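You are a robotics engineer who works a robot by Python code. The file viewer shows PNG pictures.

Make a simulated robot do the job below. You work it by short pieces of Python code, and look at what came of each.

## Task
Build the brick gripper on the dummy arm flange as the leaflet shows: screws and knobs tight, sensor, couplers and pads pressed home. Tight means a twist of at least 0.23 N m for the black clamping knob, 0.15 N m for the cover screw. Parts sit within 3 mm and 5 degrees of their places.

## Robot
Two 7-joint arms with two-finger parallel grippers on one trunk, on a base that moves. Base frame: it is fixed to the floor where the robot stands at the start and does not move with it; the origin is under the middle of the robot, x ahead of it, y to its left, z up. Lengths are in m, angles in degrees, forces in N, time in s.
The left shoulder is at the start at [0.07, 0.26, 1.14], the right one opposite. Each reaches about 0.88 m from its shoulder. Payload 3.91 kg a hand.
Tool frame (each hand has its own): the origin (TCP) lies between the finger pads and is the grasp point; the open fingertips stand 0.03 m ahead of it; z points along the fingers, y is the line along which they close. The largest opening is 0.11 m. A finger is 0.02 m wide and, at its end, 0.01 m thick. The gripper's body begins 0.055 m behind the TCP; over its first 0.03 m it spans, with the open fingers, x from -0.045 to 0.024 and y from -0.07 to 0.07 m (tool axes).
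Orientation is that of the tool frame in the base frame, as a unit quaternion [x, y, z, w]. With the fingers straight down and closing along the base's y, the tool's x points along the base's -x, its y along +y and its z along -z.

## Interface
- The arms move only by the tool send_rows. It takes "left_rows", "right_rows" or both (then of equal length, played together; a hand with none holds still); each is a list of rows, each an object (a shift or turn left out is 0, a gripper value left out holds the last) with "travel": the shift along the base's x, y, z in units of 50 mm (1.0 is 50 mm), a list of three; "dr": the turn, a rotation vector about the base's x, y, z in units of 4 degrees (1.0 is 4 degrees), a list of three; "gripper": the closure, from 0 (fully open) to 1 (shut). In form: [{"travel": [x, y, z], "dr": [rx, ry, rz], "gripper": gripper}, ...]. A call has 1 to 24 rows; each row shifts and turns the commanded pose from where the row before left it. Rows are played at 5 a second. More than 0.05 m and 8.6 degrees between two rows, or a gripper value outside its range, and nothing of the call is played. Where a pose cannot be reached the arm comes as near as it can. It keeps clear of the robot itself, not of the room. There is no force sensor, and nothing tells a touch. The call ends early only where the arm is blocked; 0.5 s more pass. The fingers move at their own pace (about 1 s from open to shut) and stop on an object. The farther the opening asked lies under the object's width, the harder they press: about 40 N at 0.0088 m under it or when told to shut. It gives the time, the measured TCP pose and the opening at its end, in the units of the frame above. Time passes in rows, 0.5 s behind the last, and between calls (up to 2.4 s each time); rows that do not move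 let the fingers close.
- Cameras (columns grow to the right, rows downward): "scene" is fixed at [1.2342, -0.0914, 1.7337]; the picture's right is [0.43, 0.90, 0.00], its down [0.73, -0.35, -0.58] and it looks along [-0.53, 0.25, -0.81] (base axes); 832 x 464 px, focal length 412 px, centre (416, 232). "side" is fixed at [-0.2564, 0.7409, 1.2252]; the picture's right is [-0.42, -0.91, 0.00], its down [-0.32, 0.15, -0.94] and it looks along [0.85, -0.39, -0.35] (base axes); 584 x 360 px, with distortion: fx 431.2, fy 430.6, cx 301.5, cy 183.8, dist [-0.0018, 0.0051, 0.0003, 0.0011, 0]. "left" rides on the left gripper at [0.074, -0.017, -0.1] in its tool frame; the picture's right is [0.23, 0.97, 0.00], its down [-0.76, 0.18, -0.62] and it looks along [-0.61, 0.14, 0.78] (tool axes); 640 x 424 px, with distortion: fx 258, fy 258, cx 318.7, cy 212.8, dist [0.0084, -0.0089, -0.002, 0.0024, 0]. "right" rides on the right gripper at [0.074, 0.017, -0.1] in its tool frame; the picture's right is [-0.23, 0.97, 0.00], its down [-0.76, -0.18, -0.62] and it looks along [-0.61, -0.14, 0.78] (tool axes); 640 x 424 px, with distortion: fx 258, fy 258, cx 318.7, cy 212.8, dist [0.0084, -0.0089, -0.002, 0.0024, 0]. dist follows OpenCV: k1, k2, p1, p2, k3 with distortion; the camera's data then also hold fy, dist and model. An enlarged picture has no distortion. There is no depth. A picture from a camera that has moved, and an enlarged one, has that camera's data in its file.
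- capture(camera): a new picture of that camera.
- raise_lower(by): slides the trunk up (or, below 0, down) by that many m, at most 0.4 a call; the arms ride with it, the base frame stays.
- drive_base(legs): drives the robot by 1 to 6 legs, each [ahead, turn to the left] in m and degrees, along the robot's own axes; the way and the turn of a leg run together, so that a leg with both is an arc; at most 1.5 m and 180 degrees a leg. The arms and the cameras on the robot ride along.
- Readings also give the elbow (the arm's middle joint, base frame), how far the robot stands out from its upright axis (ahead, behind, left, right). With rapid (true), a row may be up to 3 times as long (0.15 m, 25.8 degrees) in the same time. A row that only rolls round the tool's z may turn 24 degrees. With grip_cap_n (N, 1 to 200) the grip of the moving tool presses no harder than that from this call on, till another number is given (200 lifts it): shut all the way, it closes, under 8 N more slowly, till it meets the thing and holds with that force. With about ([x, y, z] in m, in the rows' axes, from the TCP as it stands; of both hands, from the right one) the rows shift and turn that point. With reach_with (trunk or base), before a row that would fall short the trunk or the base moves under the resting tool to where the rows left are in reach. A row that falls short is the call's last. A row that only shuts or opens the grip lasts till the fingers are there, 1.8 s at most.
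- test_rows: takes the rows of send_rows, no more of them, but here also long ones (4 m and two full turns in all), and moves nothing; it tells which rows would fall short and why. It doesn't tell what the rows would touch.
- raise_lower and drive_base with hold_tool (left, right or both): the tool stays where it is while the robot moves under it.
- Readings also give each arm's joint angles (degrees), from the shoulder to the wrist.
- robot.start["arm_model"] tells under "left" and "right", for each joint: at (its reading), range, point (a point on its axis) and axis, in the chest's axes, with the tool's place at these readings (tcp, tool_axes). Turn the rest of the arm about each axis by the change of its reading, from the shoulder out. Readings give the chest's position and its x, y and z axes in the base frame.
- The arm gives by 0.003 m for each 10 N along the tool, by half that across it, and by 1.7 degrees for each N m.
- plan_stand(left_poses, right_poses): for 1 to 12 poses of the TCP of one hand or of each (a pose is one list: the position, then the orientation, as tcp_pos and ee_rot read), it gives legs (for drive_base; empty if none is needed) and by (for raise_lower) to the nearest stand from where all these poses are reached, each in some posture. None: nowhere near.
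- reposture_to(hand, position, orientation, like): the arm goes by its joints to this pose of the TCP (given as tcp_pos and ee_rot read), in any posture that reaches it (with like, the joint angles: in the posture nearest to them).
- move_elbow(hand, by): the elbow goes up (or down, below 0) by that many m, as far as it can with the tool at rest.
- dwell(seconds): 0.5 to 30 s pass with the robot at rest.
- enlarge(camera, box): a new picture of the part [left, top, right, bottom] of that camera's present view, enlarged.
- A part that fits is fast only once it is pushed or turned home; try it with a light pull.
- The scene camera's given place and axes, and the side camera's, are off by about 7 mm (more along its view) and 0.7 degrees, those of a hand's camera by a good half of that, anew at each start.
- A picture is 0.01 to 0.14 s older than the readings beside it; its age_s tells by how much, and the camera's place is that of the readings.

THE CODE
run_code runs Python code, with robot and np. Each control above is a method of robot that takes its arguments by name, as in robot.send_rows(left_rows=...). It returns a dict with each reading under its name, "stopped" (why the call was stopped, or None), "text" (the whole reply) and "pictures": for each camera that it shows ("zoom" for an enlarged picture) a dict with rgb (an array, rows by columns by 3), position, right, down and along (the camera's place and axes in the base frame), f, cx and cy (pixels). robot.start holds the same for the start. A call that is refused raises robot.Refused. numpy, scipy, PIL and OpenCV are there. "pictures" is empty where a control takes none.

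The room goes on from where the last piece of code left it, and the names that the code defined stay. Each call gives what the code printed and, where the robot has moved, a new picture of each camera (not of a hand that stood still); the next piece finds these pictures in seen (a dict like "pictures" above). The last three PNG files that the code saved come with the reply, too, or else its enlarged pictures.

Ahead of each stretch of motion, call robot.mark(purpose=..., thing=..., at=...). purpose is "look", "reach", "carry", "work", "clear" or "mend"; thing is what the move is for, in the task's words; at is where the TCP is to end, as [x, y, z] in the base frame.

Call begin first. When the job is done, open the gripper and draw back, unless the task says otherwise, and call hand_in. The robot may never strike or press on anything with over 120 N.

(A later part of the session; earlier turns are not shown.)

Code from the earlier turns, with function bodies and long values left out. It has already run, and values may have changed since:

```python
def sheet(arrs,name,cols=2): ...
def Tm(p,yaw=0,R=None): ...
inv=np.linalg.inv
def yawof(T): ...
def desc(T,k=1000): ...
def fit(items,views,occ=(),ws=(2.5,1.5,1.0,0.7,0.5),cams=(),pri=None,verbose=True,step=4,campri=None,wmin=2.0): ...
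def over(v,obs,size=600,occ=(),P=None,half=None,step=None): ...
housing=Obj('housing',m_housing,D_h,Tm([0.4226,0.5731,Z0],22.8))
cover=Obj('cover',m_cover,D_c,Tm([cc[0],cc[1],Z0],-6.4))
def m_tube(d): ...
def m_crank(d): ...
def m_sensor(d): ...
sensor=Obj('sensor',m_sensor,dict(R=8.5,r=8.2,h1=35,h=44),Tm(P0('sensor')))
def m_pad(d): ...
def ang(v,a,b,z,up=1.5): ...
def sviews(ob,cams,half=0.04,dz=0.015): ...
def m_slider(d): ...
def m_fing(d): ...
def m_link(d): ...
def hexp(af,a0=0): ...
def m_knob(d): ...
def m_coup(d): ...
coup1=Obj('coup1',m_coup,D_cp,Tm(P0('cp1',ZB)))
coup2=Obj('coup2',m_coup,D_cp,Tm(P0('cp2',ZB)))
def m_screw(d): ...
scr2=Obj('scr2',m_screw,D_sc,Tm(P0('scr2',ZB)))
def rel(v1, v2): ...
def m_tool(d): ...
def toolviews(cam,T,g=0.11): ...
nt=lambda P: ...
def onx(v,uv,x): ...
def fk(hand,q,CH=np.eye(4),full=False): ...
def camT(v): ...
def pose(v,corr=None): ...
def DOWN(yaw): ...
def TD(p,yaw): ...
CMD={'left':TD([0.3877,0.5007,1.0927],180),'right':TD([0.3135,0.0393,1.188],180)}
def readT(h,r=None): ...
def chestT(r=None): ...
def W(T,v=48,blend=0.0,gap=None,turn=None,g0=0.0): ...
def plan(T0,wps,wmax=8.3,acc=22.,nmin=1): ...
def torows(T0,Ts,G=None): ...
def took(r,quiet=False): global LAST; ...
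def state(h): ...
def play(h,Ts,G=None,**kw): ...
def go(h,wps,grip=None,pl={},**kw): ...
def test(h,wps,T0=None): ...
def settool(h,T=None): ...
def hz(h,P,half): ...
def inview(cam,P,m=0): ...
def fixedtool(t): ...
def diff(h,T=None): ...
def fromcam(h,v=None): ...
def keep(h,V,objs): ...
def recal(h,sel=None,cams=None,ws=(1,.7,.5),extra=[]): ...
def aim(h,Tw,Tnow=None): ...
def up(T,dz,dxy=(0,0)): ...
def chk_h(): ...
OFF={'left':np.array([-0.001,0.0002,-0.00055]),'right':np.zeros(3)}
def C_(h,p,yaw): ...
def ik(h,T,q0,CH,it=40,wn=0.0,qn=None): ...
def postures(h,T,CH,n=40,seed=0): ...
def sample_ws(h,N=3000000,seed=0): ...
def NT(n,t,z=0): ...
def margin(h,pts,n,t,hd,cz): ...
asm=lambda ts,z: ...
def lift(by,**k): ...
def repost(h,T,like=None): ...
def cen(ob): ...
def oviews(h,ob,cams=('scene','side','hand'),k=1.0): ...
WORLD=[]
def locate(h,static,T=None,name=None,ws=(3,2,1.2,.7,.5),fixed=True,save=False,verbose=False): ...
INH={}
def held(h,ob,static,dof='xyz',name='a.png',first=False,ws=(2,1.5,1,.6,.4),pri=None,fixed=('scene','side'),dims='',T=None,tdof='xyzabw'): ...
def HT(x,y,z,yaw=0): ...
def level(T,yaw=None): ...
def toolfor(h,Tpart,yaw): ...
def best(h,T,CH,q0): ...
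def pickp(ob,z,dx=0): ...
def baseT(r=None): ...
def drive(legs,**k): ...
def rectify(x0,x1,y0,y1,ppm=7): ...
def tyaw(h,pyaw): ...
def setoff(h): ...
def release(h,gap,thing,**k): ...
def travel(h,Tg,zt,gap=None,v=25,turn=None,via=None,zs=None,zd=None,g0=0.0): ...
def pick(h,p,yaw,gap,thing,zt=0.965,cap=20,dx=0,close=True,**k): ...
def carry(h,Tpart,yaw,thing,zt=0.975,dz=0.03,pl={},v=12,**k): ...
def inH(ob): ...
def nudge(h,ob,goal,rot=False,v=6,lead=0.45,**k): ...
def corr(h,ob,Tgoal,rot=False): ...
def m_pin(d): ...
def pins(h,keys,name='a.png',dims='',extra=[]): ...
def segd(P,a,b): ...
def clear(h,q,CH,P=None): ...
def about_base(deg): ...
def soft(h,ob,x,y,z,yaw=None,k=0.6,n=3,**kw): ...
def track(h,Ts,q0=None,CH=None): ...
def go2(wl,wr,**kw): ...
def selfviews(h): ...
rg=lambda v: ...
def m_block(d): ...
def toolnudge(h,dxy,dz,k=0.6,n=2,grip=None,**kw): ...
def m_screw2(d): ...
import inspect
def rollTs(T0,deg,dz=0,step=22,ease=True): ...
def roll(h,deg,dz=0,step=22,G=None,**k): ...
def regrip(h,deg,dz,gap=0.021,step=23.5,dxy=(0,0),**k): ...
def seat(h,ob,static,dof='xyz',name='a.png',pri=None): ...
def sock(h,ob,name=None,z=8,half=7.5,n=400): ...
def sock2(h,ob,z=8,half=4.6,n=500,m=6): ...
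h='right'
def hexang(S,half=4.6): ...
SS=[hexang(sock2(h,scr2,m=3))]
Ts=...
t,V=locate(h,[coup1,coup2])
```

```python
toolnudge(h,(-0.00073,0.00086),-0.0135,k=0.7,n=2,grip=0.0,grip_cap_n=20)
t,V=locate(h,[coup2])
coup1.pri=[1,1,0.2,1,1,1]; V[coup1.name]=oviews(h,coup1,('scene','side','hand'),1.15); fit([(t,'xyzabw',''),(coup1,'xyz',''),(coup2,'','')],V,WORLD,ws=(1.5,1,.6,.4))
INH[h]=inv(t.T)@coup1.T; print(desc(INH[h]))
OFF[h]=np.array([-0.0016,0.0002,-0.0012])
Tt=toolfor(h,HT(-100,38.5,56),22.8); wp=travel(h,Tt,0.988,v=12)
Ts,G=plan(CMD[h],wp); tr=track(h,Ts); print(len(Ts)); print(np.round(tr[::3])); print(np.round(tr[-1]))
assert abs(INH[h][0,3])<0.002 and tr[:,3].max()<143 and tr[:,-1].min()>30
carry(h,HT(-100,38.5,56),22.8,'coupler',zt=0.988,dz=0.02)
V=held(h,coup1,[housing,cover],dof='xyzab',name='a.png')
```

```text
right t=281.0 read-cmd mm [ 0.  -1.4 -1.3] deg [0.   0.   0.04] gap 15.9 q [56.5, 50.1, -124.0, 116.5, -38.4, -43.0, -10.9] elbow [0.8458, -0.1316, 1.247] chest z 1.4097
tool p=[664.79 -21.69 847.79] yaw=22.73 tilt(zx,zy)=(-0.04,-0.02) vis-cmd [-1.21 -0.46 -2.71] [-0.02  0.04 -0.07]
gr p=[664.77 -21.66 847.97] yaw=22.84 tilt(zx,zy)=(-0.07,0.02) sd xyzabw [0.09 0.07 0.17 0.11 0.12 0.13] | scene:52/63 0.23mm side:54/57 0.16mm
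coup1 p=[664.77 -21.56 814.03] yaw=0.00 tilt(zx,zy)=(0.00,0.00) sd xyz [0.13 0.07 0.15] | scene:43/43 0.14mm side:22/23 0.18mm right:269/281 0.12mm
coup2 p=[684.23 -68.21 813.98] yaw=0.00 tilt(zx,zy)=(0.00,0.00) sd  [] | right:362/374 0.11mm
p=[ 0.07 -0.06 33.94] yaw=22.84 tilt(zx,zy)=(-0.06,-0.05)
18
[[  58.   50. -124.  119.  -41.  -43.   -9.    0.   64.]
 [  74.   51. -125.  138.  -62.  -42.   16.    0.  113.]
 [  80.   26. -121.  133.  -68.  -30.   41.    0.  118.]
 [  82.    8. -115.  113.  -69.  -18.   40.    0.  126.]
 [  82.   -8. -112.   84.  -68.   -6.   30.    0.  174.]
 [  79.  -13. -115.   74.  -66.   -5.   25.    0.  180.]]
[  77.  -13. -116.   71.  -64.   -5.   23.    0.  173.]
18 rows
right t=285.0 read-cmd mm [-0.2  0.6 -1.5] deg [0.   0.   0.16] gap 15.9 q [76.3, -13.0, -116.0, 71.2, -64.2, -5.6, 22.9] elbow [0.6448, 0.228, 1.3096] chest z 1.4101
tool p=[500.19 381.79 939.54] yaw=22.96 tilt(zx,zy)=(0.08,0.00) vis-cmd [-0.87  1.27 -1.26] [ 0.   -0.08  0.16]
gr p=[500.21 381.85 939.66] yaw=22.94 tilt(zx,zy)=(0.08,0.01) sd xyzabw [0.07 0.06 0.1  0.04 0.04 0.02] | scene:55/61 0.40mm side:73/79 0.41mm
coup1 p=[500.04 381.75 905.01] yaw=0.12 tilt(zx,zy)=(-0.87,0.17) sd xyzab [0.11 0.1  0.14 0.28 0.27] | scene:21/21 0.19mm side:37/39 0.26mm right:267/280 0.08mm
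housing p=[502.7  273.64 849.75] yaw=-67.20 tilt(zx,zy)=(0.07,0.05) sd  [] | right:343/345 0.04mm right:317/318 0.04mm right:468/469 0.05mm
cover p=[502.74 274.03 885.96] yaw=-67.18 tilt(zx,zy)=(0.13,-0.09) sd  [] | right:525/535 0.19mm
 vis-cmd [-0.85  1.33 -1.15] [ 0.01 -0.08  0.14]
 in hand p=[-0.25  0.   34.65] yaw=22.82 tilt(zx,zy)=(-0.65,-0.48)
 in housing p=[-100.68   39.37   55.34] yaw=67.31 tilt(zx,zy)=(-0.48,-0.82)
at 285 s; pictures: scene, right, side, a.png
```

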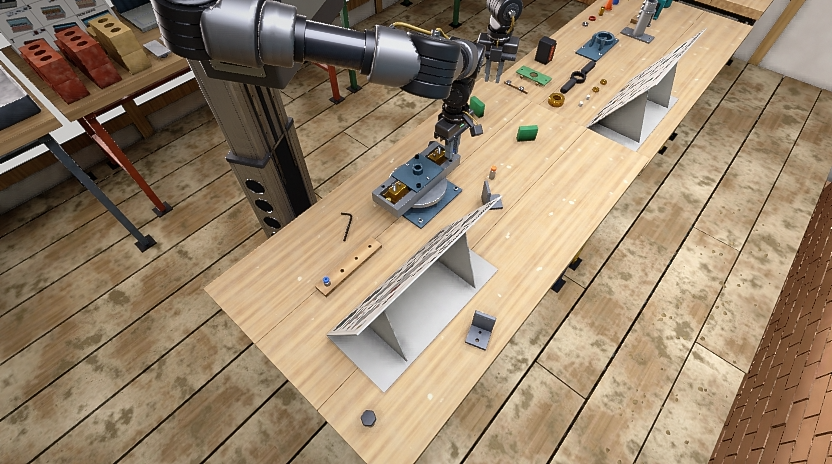

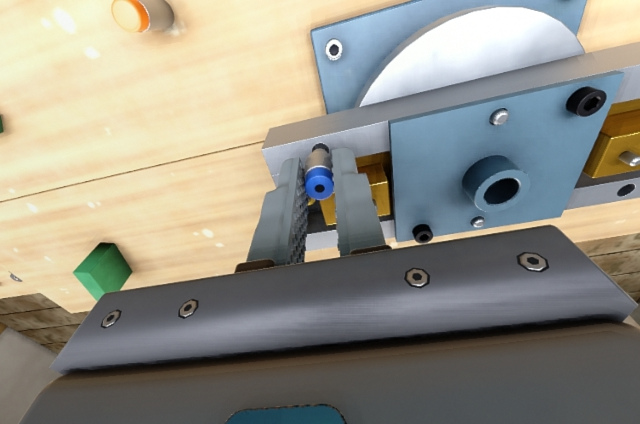

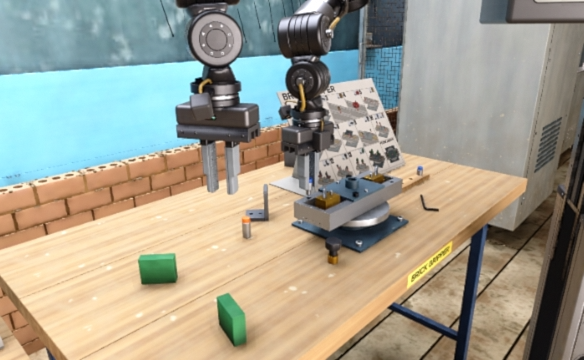

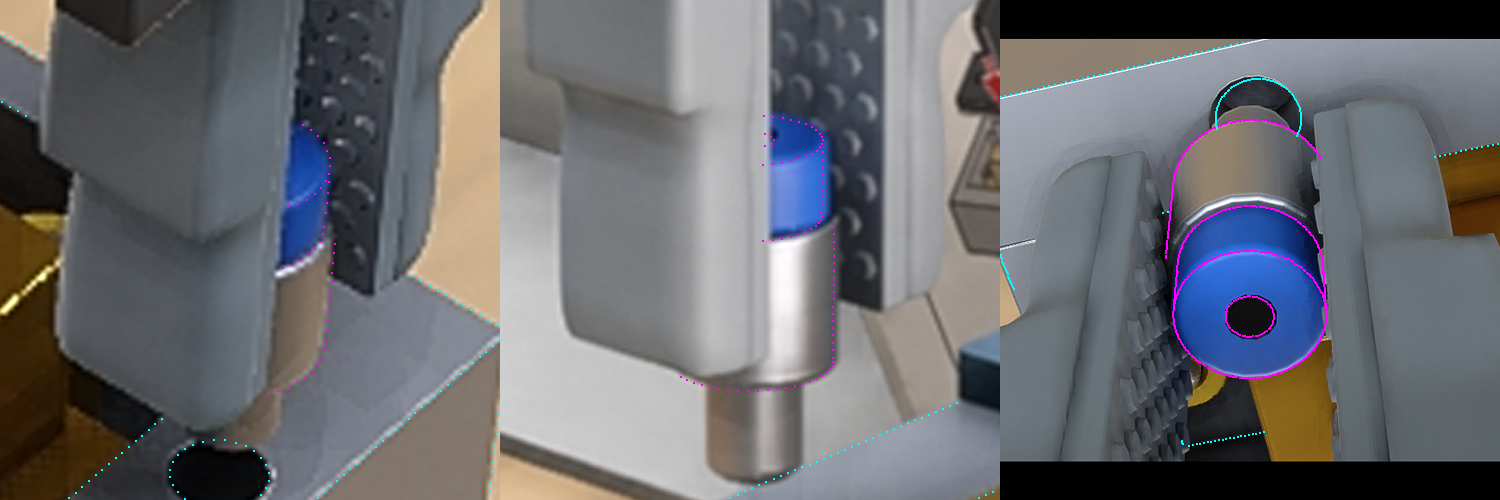

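```python
soft(h,coup1,-100.05,38.45,48.0,k=0.7,n=3)
V=held(h,coup1,[housing,cover],dof='xyzab',name='a.png')
```

```text
right t=285.8 read-cmd mm [-0.1 -1.2 -2.1] deg [ 0.   -0.    0.05] gap 15.9 q [75.5, -13.1, -116.6, 70.3, -63.6, -5.9, 22.4] elbow [0.6426, 0.2228, 1.305] chest z 1.4101
tool p=[500.35 380.6  931.97] yaw=22.93 tilt(zx,zy)=(0.06,-0.06) vis-cmd [-0.29  0.75 -1.49] [-0.06 -0.06  0.13]
gr p=[500.34 380.6  931.99] yaw=22.92 tilt(zx,zy)=(0.09,-0.06) sd xyzabw [0.06 0.06 0.09 0.04 0.04 0.02] | scene:54/60 0.18mm side:78/79 0.26mm
coup1 p=[500.24 380.52 897.46] yaw=0.11 tilt(zx,zy)=(-0.80,0.23) sd xyzab [0.11 0.1  0.13 0.26 0.27] | scene:21/21 0.07mm side:38/38 0.24mm right:275/281 0.08mm
housing p=[502.7  273.64 849.75] yaw=-67.20 tilt(zx,zy)=(0.07,0.05) sd  [] | right:331/332 0.05mm right:314/315 0.06mm right:450/452 0.05mm
cover p=[502.74 274.03 885.96] yaw=-67.18 tilt(zx,zy)=(0.13,-0.09) sd  [] | right:470/480 0.19mm
 vis-cmd [-0.29  0.75 -1.47] [-0.06 -0.09  0.12]
 in hand p=[-0.17 -0.02 34.53] yaw=22.81 tilt(zx,zy)=(-0.59,-0.43)
 in housing p=[-99.46  39.08  47.8 ] yaw=67.30 tilt(zx,zy)=(-0.51,-0.73)
at 286 s; pictures: scene, right, side, a.png
```

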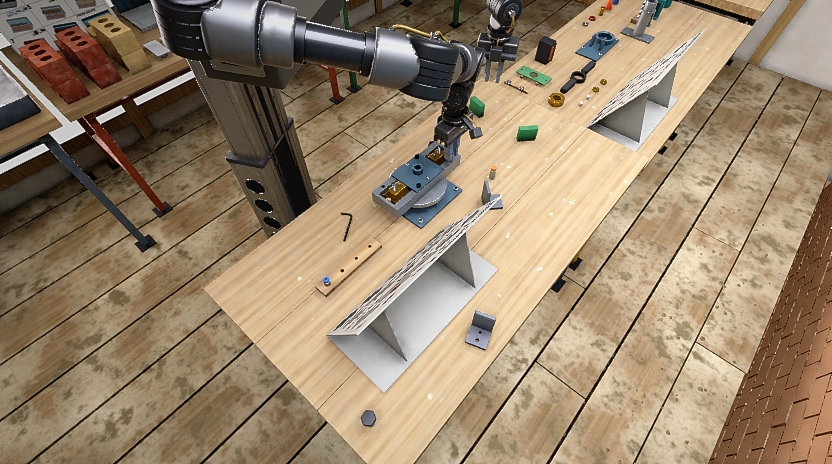

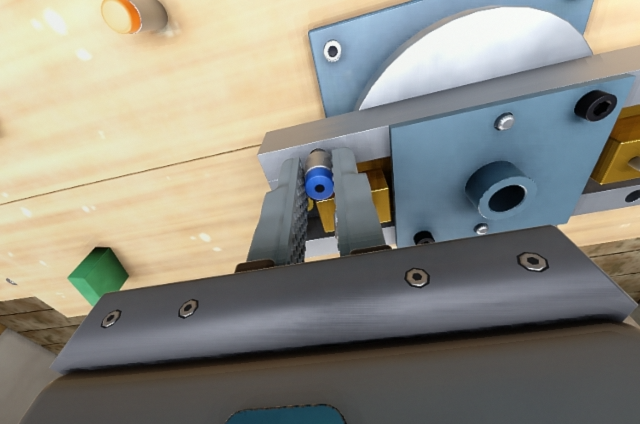

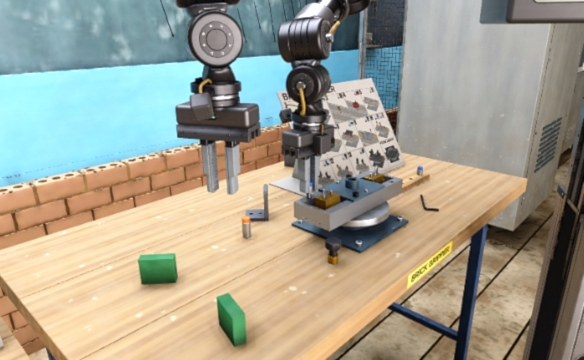

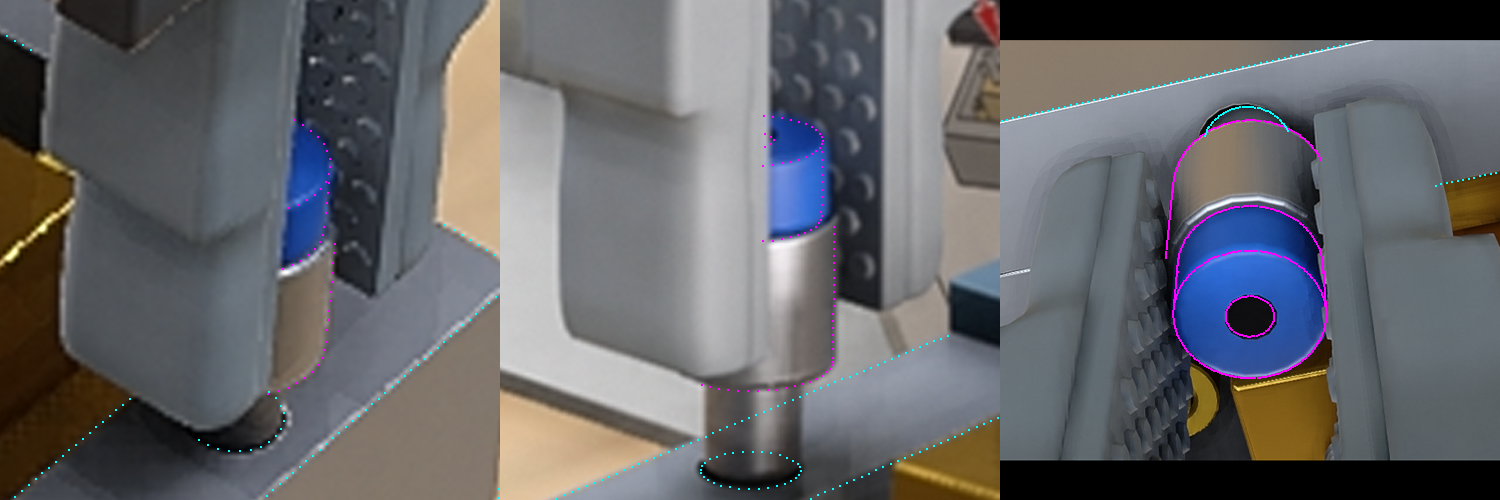

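```python
robot.mark(purpose='work',thing='coupler',at=[float(x) for x in up(CMD[h],-0.012)[:3,3]])
setoff(h); e=inH(coup1); d=housing.T[:3,:3]@np.array([-100.2-e[0]-0.1,38.4-e[1]-0.1,0])*0.0007; c=CMD[h]
play(h,[up(c,-0.0008,d[:2]),up(c,-0.003,d[:2]),up(c,-0.006,d[:2]),up(c,-0.009,d[:2]),up(c,-0.012,d[:2])])
V=held(h,coup1,[housing,cover],dof='xyzab',name='a.png')
```

```text
right t=287.1 read-cmd mm [1.2 0.4 1. ] deg [-0.11 -0.02  0.16] gap 15.9 q [74.2, -13.7, -117.4, 68.1, -62.8, -5.8, 21.0] elbow [0.6379, 0.2238, 1.2944] chest z 1.4102
tool p=[499.5  381.54 921.49] yaw=23.00 tilt(zx,zy)=(0.09,-0.11) vis-cmd [-0.4   1.36  0.03] [-0.11 -0.09  0.21]
gr p=[499.51 381.55 921.53] yaw=23.00 tilt(zx,zy)=(0.11,-0.11) sd xyzabw [0.06 0.06 0.09 0.04 0.04 0.03] | scene:52/59 0.24mm side:79/79 0.28mm
coup1 p=[499.38 381.31 887.  ] yaw=0.20 tilt(zx,zy)=(-0.74,0.57) sd xyzab [0.12 0.12 0.14 0.33 0.29] | scene:20/20 0.16mm side:38/40 0.25mm right:271/281 0.09mm
housing p=[502.7  273.64 849.75] yaw=-67.20 tilt(zx,zy)=(0.07,0.05) sd  [] | right:274/275 0.05mm right:309/309 0.06mm right:418/418 0.06mm
cover p=[502.74 274.03 885.96] yaw=-67.18 tilt(zx,zy)=(0.13,-0.09) sd  [] | right:428/434 0.21mm
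 vis-cmd [-0.39  1.37  0.07] [-0.11 -0.11  0.2 ]
 in hand p=[-0.25  0.08 34.53] yaw=22.80 tilt(zx,zy)=(-0.40,-0.66)
 in housing p=[-100.53   38.61   37.34] yaw=67.39 tilt(zx,zy)=(-0.79,-0.55)
at 287 s; pictures: scene, right, side, a.png
```

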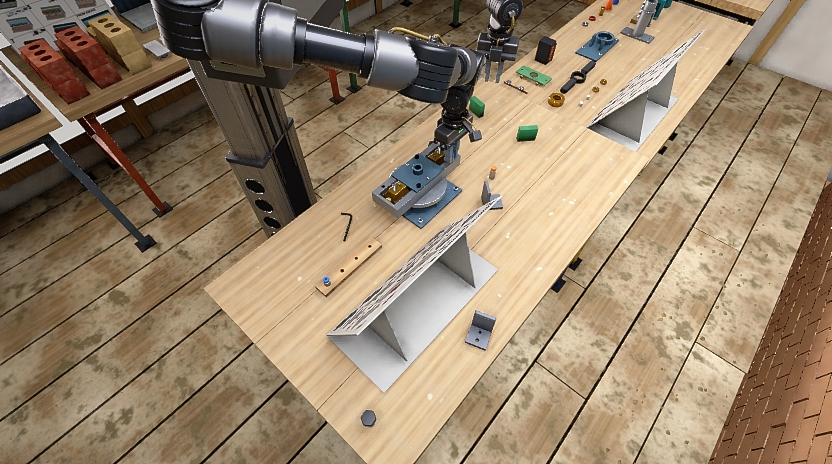

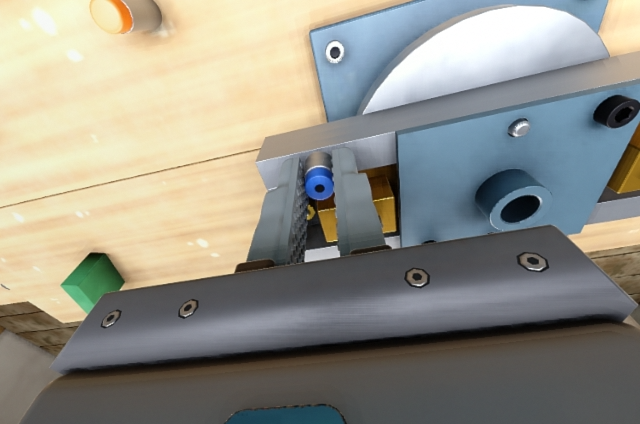

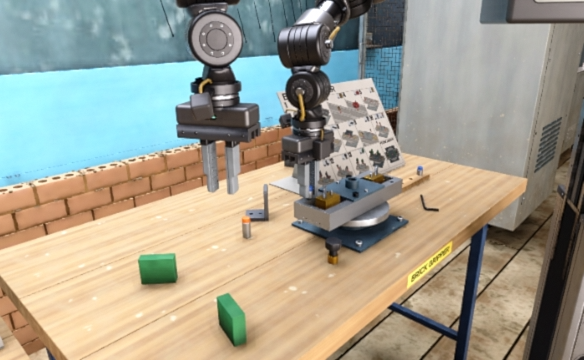

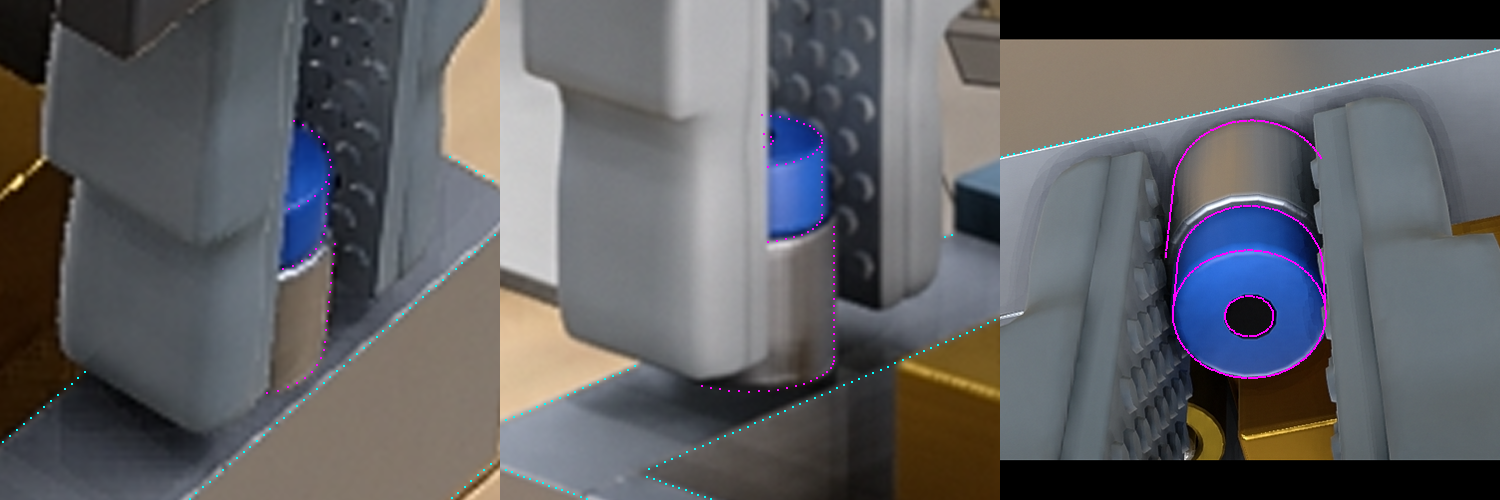

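```python
c=CMD[h]; play(h,[up(c,-0.0025),up(c,-0.005),up(c,-0.0075)])
V=held(h,coup1,[housing,cover],dof='xyzab',name='a.png')
```

```text
right t=288.0 read-cmd mm [ 0.8 -0.1  4.2] deg [ 0.02 -0.11  0.05] gap 16.0 q [73.8, -13.9, -117.7, 67.3, -62.5, -5.8, 20.6] elbow [0.6292, 0.2252, 1.2944] chest z 1.409
tool p=[500.59 380.64 912.63] yaw=22.57 tilt(zx,zy)=(-2.62,0.32) vis-cmd [ 0.68  0.47 -1.33] [ 0.32  2.62 -0.25]
gr p=[501.23 379.97 912.65] yaw=22.33 tilt(zx,zy)=(-3.00,0.45) sd xyzabw [0.12 0.08 0.2  0.09 0.08 0.06] | scene:41/54 0.28mm side:68/78 0.33mm
coup1 p=[501.23 380.27 882.17] yaw=-0.25 tilt(zx,zy)=(0.79,-0.11) sd xyzab [0.28 0.16 0.31 0.43 0.52] | scene:16/18 0.32mm side:20/27 0.37mm right:233/240 0.12mm
housing p=[502.7  273.64 849.75] yaw=-67.20 tilt(zx,zy)=(0.07,0.05) sd  [] | right:155/281 0.04mm right:231/319 0.02mm
cover p=[502.74 274.03 885.96] yaw=-67.18 tilt(zx,zy)=(0.13,-0.09) sd  [] | right:219/382 0.12mm
 vis-cmd [ 1.33 -0.21 -1.31] [ 0.44  3.   -0.5 ]
 in hand p=[ 1.51  0.55 30.44] yaw=22.54 tilt(zx,zy)=(-1.92,-1.16)
 in housing p=[-98.85  39.93  32.5 ] yaw=66.95 tilt(zx,zy)=(0.42,0.60)
at 288 s; pictures: scene, right, side, a.png
```

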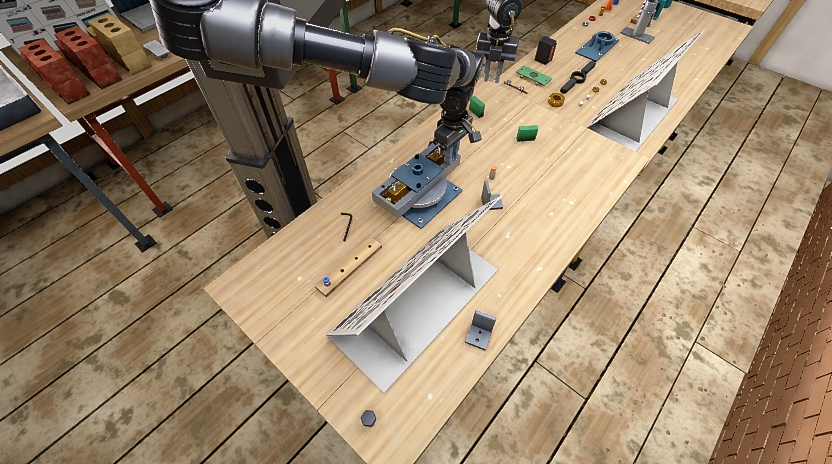

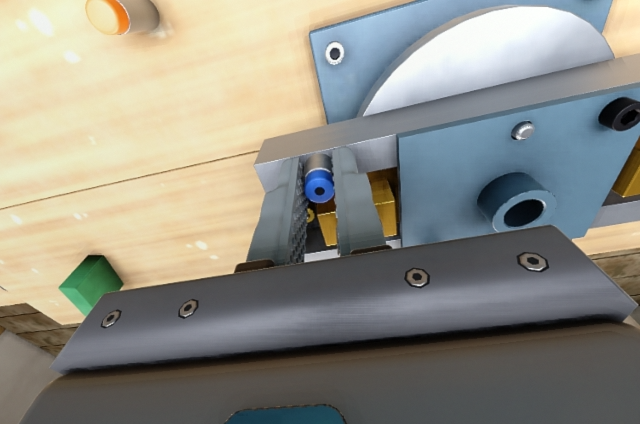

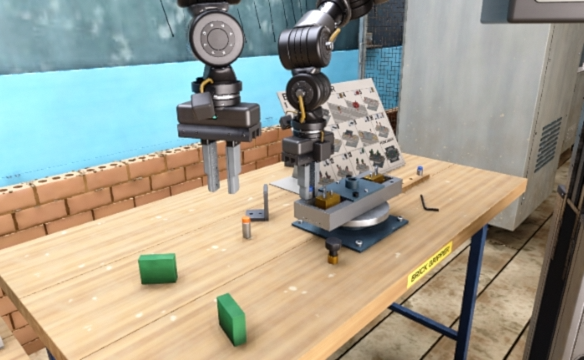

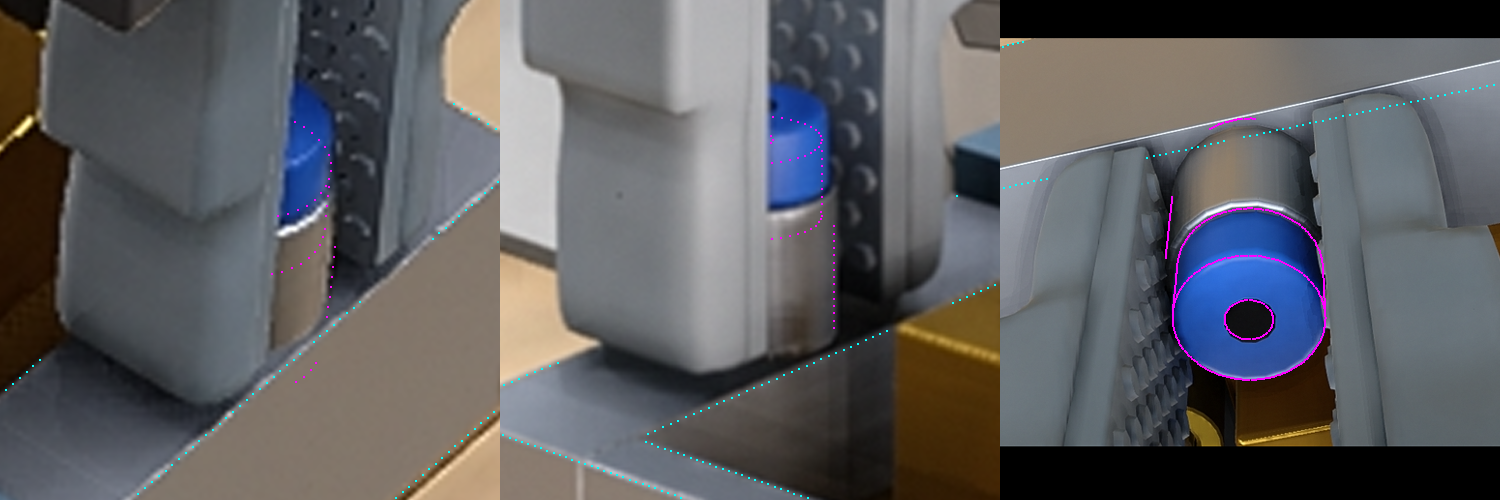

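```python
def held2(h,ob,z,static=None,dof='xyz',xy=None,**k):
    """as held, but starts from the arm's reading and a given height of the part in the housing"""
    static=static or [housing,cover]; T=Tm(np.r_[CMD[h][:2,3]+OFF[h][:2],readT(h)[2,3]-0.0003],R=CMD[h][:3,:3]); e=inH(ob) if xy is None else xy
    ob.T=HT(e[0],e[1],z,yawof(inv(housing.T)@ob.T)); return held(h,ob,static,dof=dof,first=True,T=T,**k)
V=held2(h,coup1,36.3,xy=(-100.3,38.5),dof='xyzab')
```

```text
tool p=[499.66 381.2  918.16] yaw=22.98 tilt(zx,zy)=(0.17,-0.02) vis-cmd [-0.24  1.02  4.2 ] [-0.02 -0.17  0.18]
gr p=[499.68 381.19 918.2 ] yaw=22.97 tilt(zx,zy)=(0.19,-0.02) sd xyzabw [0.06 0.06 0.09 0.04 0.04 0.03] | scene:52/57 0.24mm side:78/78 0.21mm
coup1 p=[499.72 381.13 886.26] yaw=-0.24 tilt(zx,zy)=(-0.83,0.19) sd xyzab [0.13 0.1  0.14 0.28 0.31] | scene:20/20 0.19mm side:36/37 0.29mm right:274/281 0.08mm
housing p=[502.7  273.64 849.75] yaw=-67.20 tilt(zx,zy)=(0.07,0.05) sd  [] | right:284/284 0.05mm right:313/314 0.05mm right:414/414 0.06mm
cover p=[502.74 274.03 885.96] yaw=-67.18 tilt(zx,zy)=(0.13,-0.09) sd  [] | right:412/419 0.23mm
 vis-cmd [-0.22  1.01  4.24] [-0.02 -0.19  0.17]
 in hand p=[-0.09  0.02 31.94] yaw=23.21 tilt(zx,zy)=(-0.51,-0.41)
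 in housing p=[-100.24   38.85   36.6 ] yaw=66.95 tilt(zx,zy)=(-0.48,-0.77)
at 288 s; pictures: a.png
```

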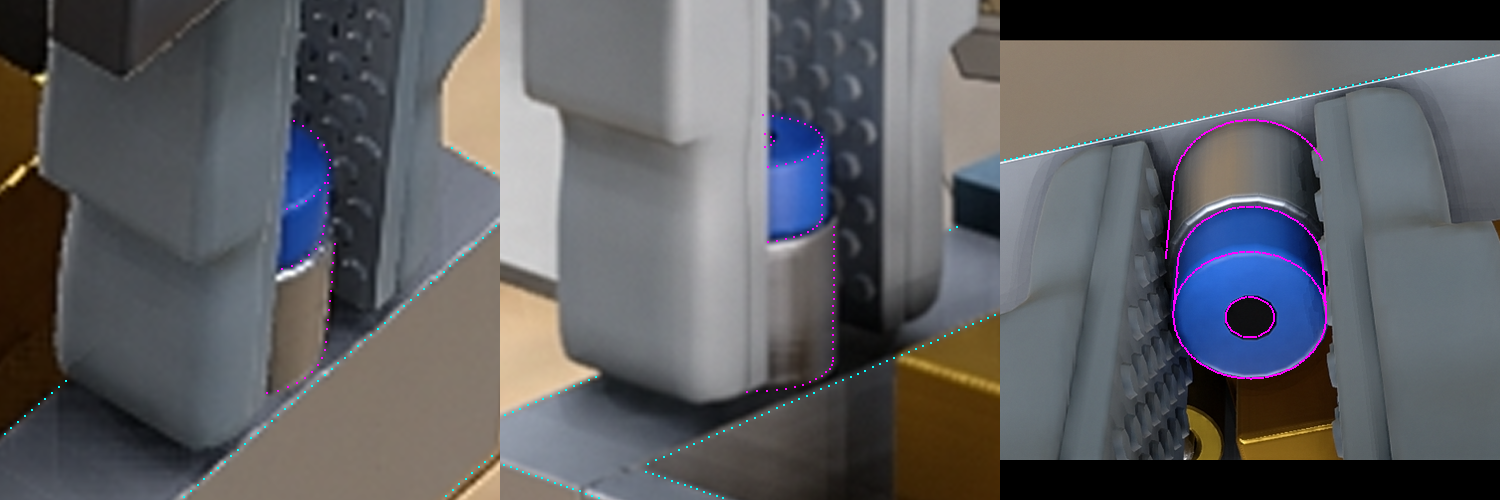

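```python
c=CMD[h]; play(h,[c,up(c,-0.002),up(c,-0.004)],[0.0,None,None],grip_cap_n=200)
V=held2(h,coup1,36.3,xy=(-100.3,38.5),dof='xyzab')
```

```text
right t=288.8 read-cmd mm [ 0.8 -0.1  8.1] deg [ 0.02 -0.11  0.05] gap 15.5 q [73.7, -14.0, -117.7, 66.9, -62.5, -5.8, 20.4] elbow [0.6307, 0.2207, 1.2955] chest z 1.4095
tool p=[499.6  381.17 917.87] yaw=22.97 tilt(zx,zy)=(0.26,0.02) vis-cmd [-0.3   0.99  7.91] [ 0.02 -0.26  0.17]
gr p=[499.61 381.16 917.92] yaw=22.96 tilt(zx,zy)=(0.28,0.02) sd xyzabw [0.06 0.06 0.1  0.04 0.04 0.03] | scene:52/57 0.25mm side:77/78 0.20mm
coup1 p=[499.66 381.12 886.19] yaw=-0.25 tilt(zx,zy)=(-0.88,0.07) sd xyzab [0.13 0.1  0.14 0.29 0.31] | scene:20/20 0.15mm side:36/36 0.29mm right:272/279 0.08mm
housing p=[502.7  273.64 849.75] yaw=-67.20 tilt(zx,zy)=(0.07,0.05) sd  [] | right:287/287 0.05mm right:317/317 0.06mm right:416/417 0.06mm
cover p=[502.74 274.03 885.96] yaw=-67.18 tilt(zx,zy)=(0.13,-0.09) sd  [] | right:414/416 0.23mm
 vis-cmd [-0.29  0.98  7.96] [ 0.02 -0.28  0.16]
 in hand p=[-0.12  0.01 31.73] yaw=23.21 tilt(zx,zy)=(-0.51,-0.32)
 in housing p=[-100.25   38.8    36.53] yaw=66.95 tilt(zx,zy)=(-0.39,-0.86)
at 289 s; pictures: scene, side, a.png
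```

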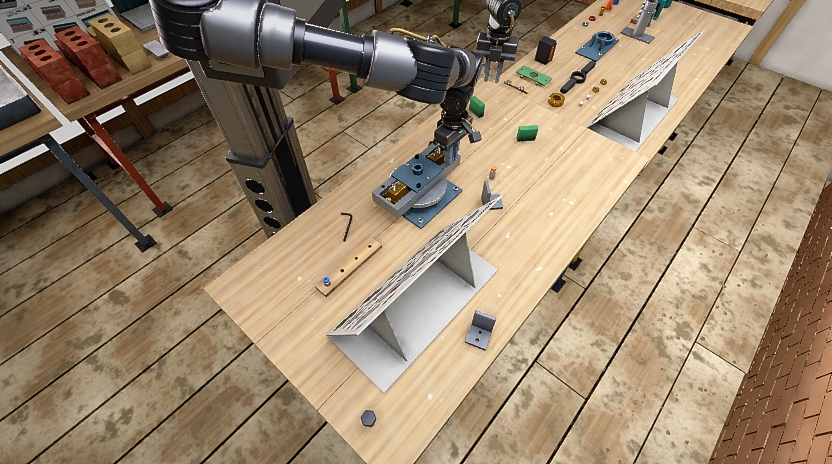

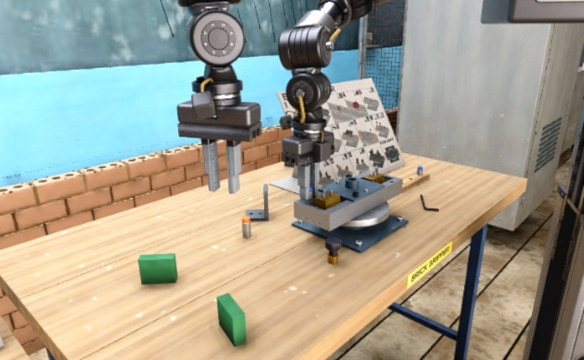

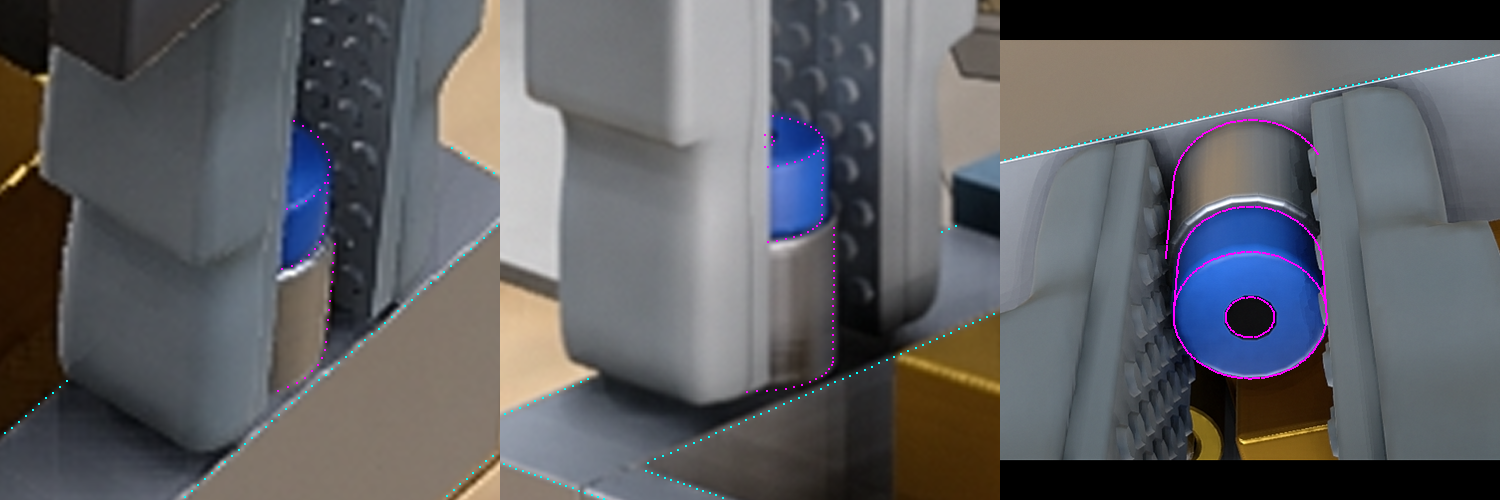

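```python
c=CMD[h]; play(h,[up(c,0.004),up(c,0.008),up(c,0.0112)])
V=held2(h,coup1,36.5,xy=(-100.3,38.7),dof='xyzab')
```

```text
right t=289.7 read-cmd mm [ 0.8 -0.1 -3.1] deg [ 0.02 -0.11  0.16] gap 15.5 q [73.9, -13.7, -117.4, 68.0, -62.7, -6.2, 20.9] elbow [0.6342, 0.2209, 1.2935] chest z 1.4092
tool p=[499.65 381.2  917.84] yaw=23.01 tilt(zx,zy)=(0.19,-0.03) vis-cmd [-0.26  1.02 -3.32] [-0.03 -0.19  0.21]
gr p=[499.65 381.18 917.88] yaw=23.01 tilt(zx,zy)=(0.22,-0.03) sd xyzabw [0.06 0.06 0.09 0.04 0.04 0.03] | scene:52/57 0.25mm side:77/78 0.20mm
coup1 p=[499.63 381.13 886.16] yaw=-0.25 tilt(zx,zy)=(-0.77,0.14) sd xyzab [0.13 0.1  0.14 0.29 0.32] | scene:20/20 0.16mm side:35/35 0.27mm right:265/279 0.08mm
housing p=[502.7  273.64 849.75] yaw=-67.20 tilt(zx,zy)=(0.07,0.05) sd  [] | right:288/288 0.05mm right:316/317 0.06mm right:412/413 0.06mm
cover p=[502.74 274.03 885.96] yaw=-67.18 tilt(zx,zy)=(0.13,-0.09) sd  [] | right:410/416 0.23mm
 vis-cmd [-0.25  1.   -3.28] [-0.03 -0.22  0.21]
 in hand p=[-0.15 -0.02 31.72] yaw=23.26 tilt(zx,zy)=(-0.46,-0.32)
 in housing p=[-100.26   38.77   36.49] yaw=66.95 tilt(zx,zy)=(-0.41,-0.74)
at 290 s; pictures: scene, side, a.png
```

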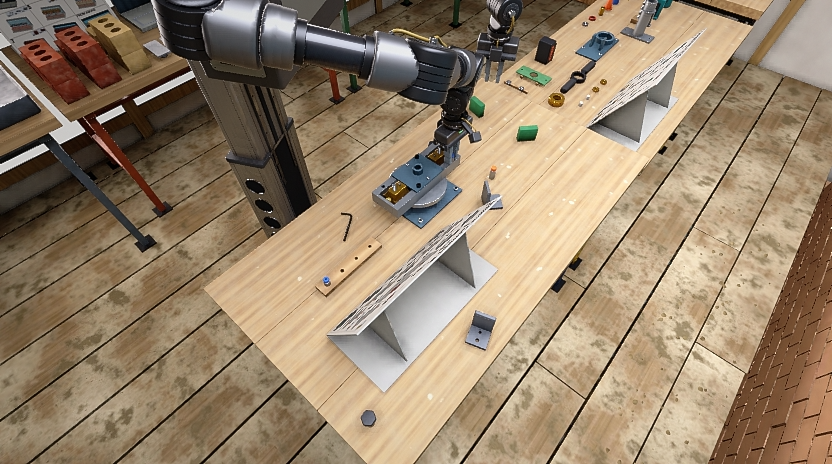

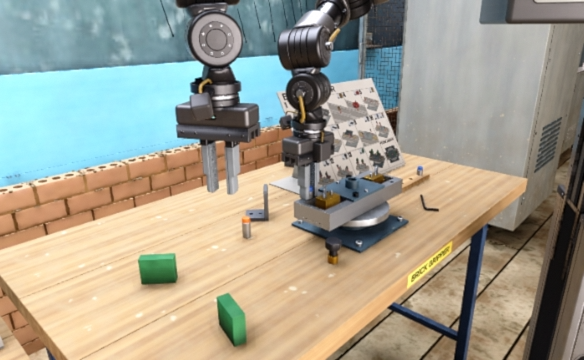

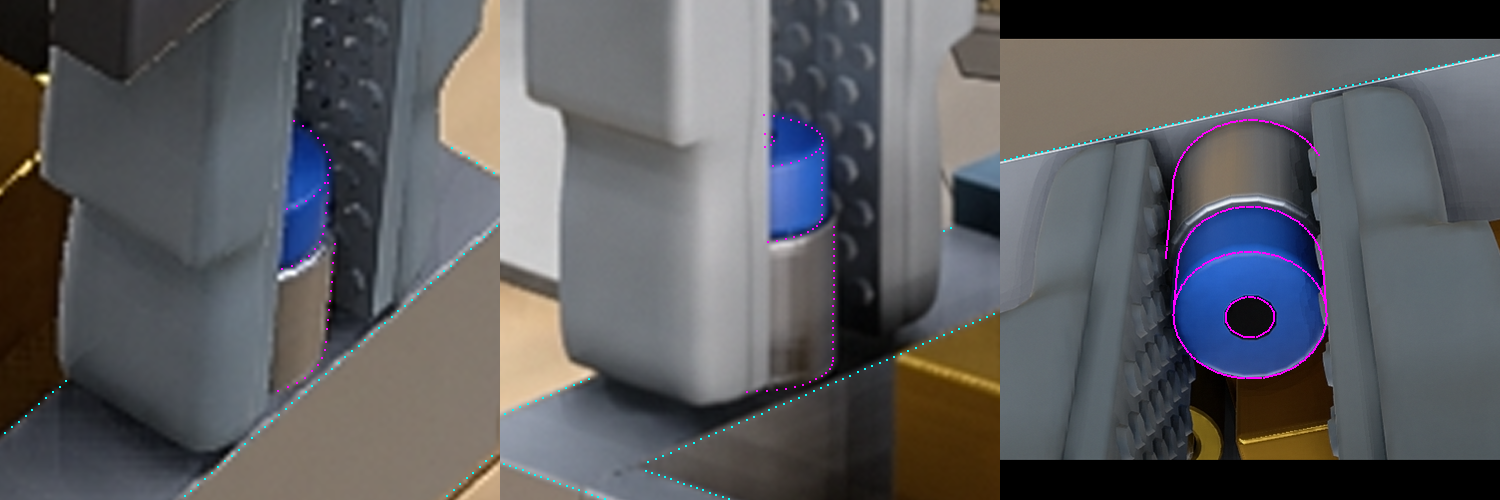

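```python
release(h,0.028,'coupler')
WORLD.append(coup1)
OFF[h]=np.array([-0.0012,-0.0006,-0.0020])
pick(h,pickp(coup2,0.814+0.033+0.014),22.8,0.028,'coupler',zt=0.978,cap=200,close=False,zd=0.94)
t,V=locate(h,[coup2]); r_=inv(t.T)@coup2.T; print(desc(r_))
coup1.pri=[1,1,2,1,1,1]; V={coup1.name:oviews(h,coup1,('scene','side'),1.15)}; fit([(coup1,'xyzab','')],V,WORLD,ws=(1.5,1,.6,.4)); print(desc(inv(housing.T)@coup1.T))
sheet([over(v,[coup1,housing],500,occ=WORLD,P=cen(coup1)[0],half=cen(coup1)[1]*1.5) for v in V[coup1.name]],'b.png',3)
```

```text
right t=290.2 read-cmd mm [-0.   0.7 -0.8] deg [ 0.02 -0.11  0.16] gap 28.3 q [74.1, -13.7, -117.3, 68.1, -62.8, -6.2, 21.0] elbow [0.6351, 0.2215, 1.296] chest z 1.41
16 rows
right t=293.9 read-cmd mm [ 1.2 -0.6 -1.4] deg [ 0.02 -0.11  0.16] gap 28.3 q [52.4, 60.7, -119.7, 118.8, -35.0, -42.5, -22.3] elbow [0.8449, -0.1991, 1.2722] chest z 1.4099
tool p=[685.4  -67.59 860.32] yaw=22.87 tilt(zx,zy)=(0.19,-0.01) vis-cmd [-0.04  0.02 -2.68] [-0.01 -0.19  0.07]
p=[-1.45  0.04 46.34] yaw=22.87 tilt(zx,zy)=(0.17,0.09)
coup1 p=[499.85 380.72 886.22] yaw=-0.25 tilt(zx,zy)=(-0.54,0.10) sd xyzab [0.28 0.18 0.11 0.58 0.7 ] | scene:56/56 0.15mm side:77/77 0.13mm
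p=[-99.8   38.81  36.55] yaw=66.94 tilt(zx,zy)=(-0.29,-0.54)
at 294 s; pictures: scene, right, side, b.png
```

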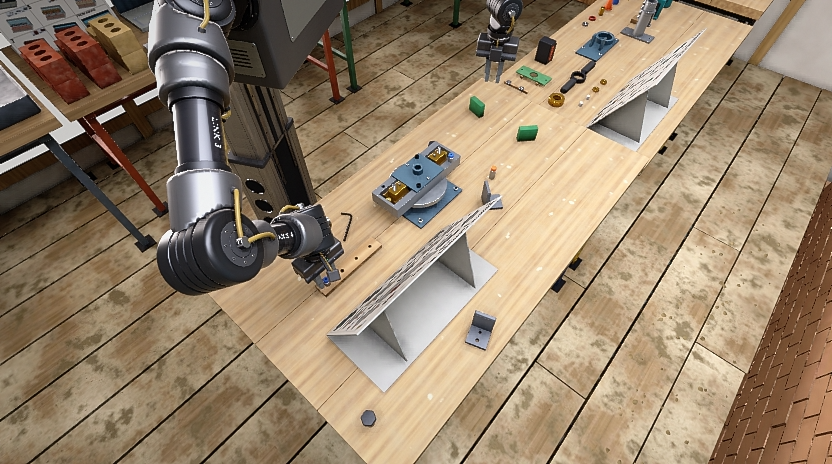

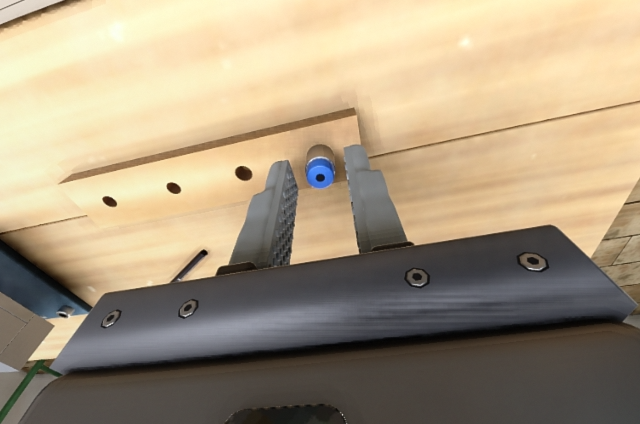

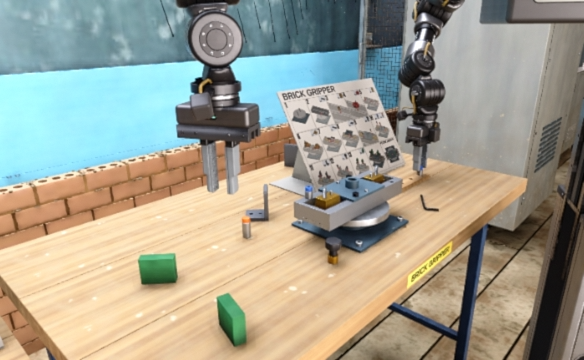

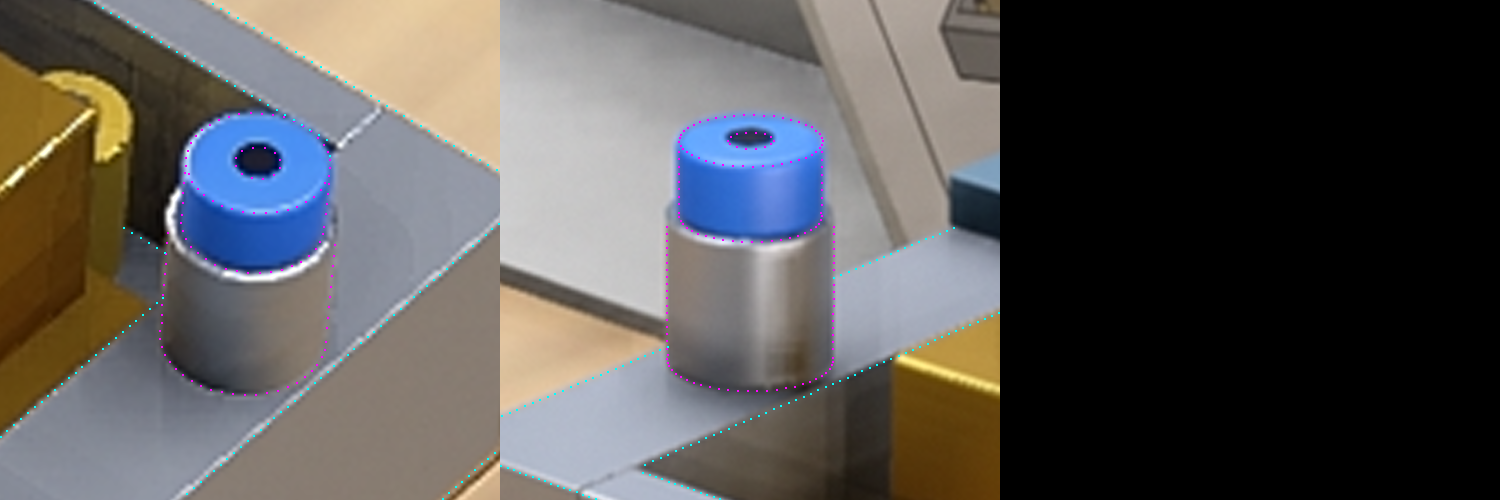

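```python
toolnudge(h,(-0.00145,0.0),-0.0130,k=0.7,n=2,grip=0.0,grip_cap_n=200)
t=settool(h,up(CMD[h],-0.0026,(-0.0003,0))); INH[h]=inv(t.T)@coup2.T; INH[h][:2,3]=0; print(desc(INH[h]))
OFF[h]=np.array([-0.0012,0.0,-0.0014])
Tt=toolfor(h,HT(100,-38.5,51),22.8); wp=travel(h,Tt,0.965,v=12)
Ts,G=plan(CMD[h],wp); tr=track(h,Ts); print(len(Ts),tr[:,3].max(),tr[:,-1].min())
assert tr[:,3].max()<143 and tr[:,-1].min()>30
carry(h,HT(100,-38.5,51),22.8,'coupler',zt=0.965,dz=0.015)
V=held(h,coup2,[housing,cover],dof='xyzab',name='a.png')
```

```text
right t=295.2 read-cmd mm [ 1.6 -0.6 -1.3] deg [ 0.02 -0.11  0.16] gap 15.3 q [50.7, 59.7, -119.5, 116.6, -32.9, -42.2, -23.9] elbow [0.8413, -0.1954, 1.2634] chest z 1.4099
p=[ 0.    0.   33.42] yaw=22.80 tilt(zx,zy)=(0.00,0.00)
13 139.71747503157468 49.57320364207378
13 rows
right t=298.2 read-cmd mm [-0.   0.3 -0.7] deg [ 0.02 -0.11  0.16] gap 15.3 q [72.5, 3.5, -122.2, 118.4, -68.4, -30.9, 50.9] elbow [0.7308, 0.159, 1.2805] chest z 1.4103
tool p=[506.47 167.29 934.37] yaw=22.92 tilt(zx,zy)=(0.49,0.03) vis-cmd [-0.77  0.71 -1.29] [ 0.03 -0.49  0.12]
gr p=[506.43 167.29 934.21] yaw=22.92 tilt(zx,zy)=(0.48,0.06) sd xyzabw [0.05 0.04 0.08 0.03 0.06 0.02] | scene:59/64 0.19mm side:73/74 0.11mm
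coup2 p=[506.01 167.04 899.87] yaw=0.12 tilt(zx,zy)=(0.31,0.65) sd xyzab [0.13 0.09 0.17 0.28 0.33] | scene:29/29 0.30mm side:30/31 0.21mm right:262/279 0.09mm
housing p=[502.7  273.64 849.75] yaw=-67.20 tilt(zx,zy)=(0.07,0.05) sd  [] | right:162/163 0.06mm right:188/189 0.05mm right:330/331 0.08mm
cover p=[502.74 274.03 885.96] yaw=-67.18 tilt(zx,zy)=(0.13,-0.09) sd  [] | right:452/459 0.20mm
 vis-cmd [-0.81  0.71 -1.45] [ 0.06 -0.48  0.12]
 in hand p=[-0.76 -0.01 34.34] yaw=22.80 tilt(zx,zy)=(1.01,-0.34)
 in housing p=[ 99.56 -38.34  50.03] yaw=67.32 tilt(zx,zy)=(-0.46,0.46)
at 298 s; pictures: scene, right, side, a.png
```

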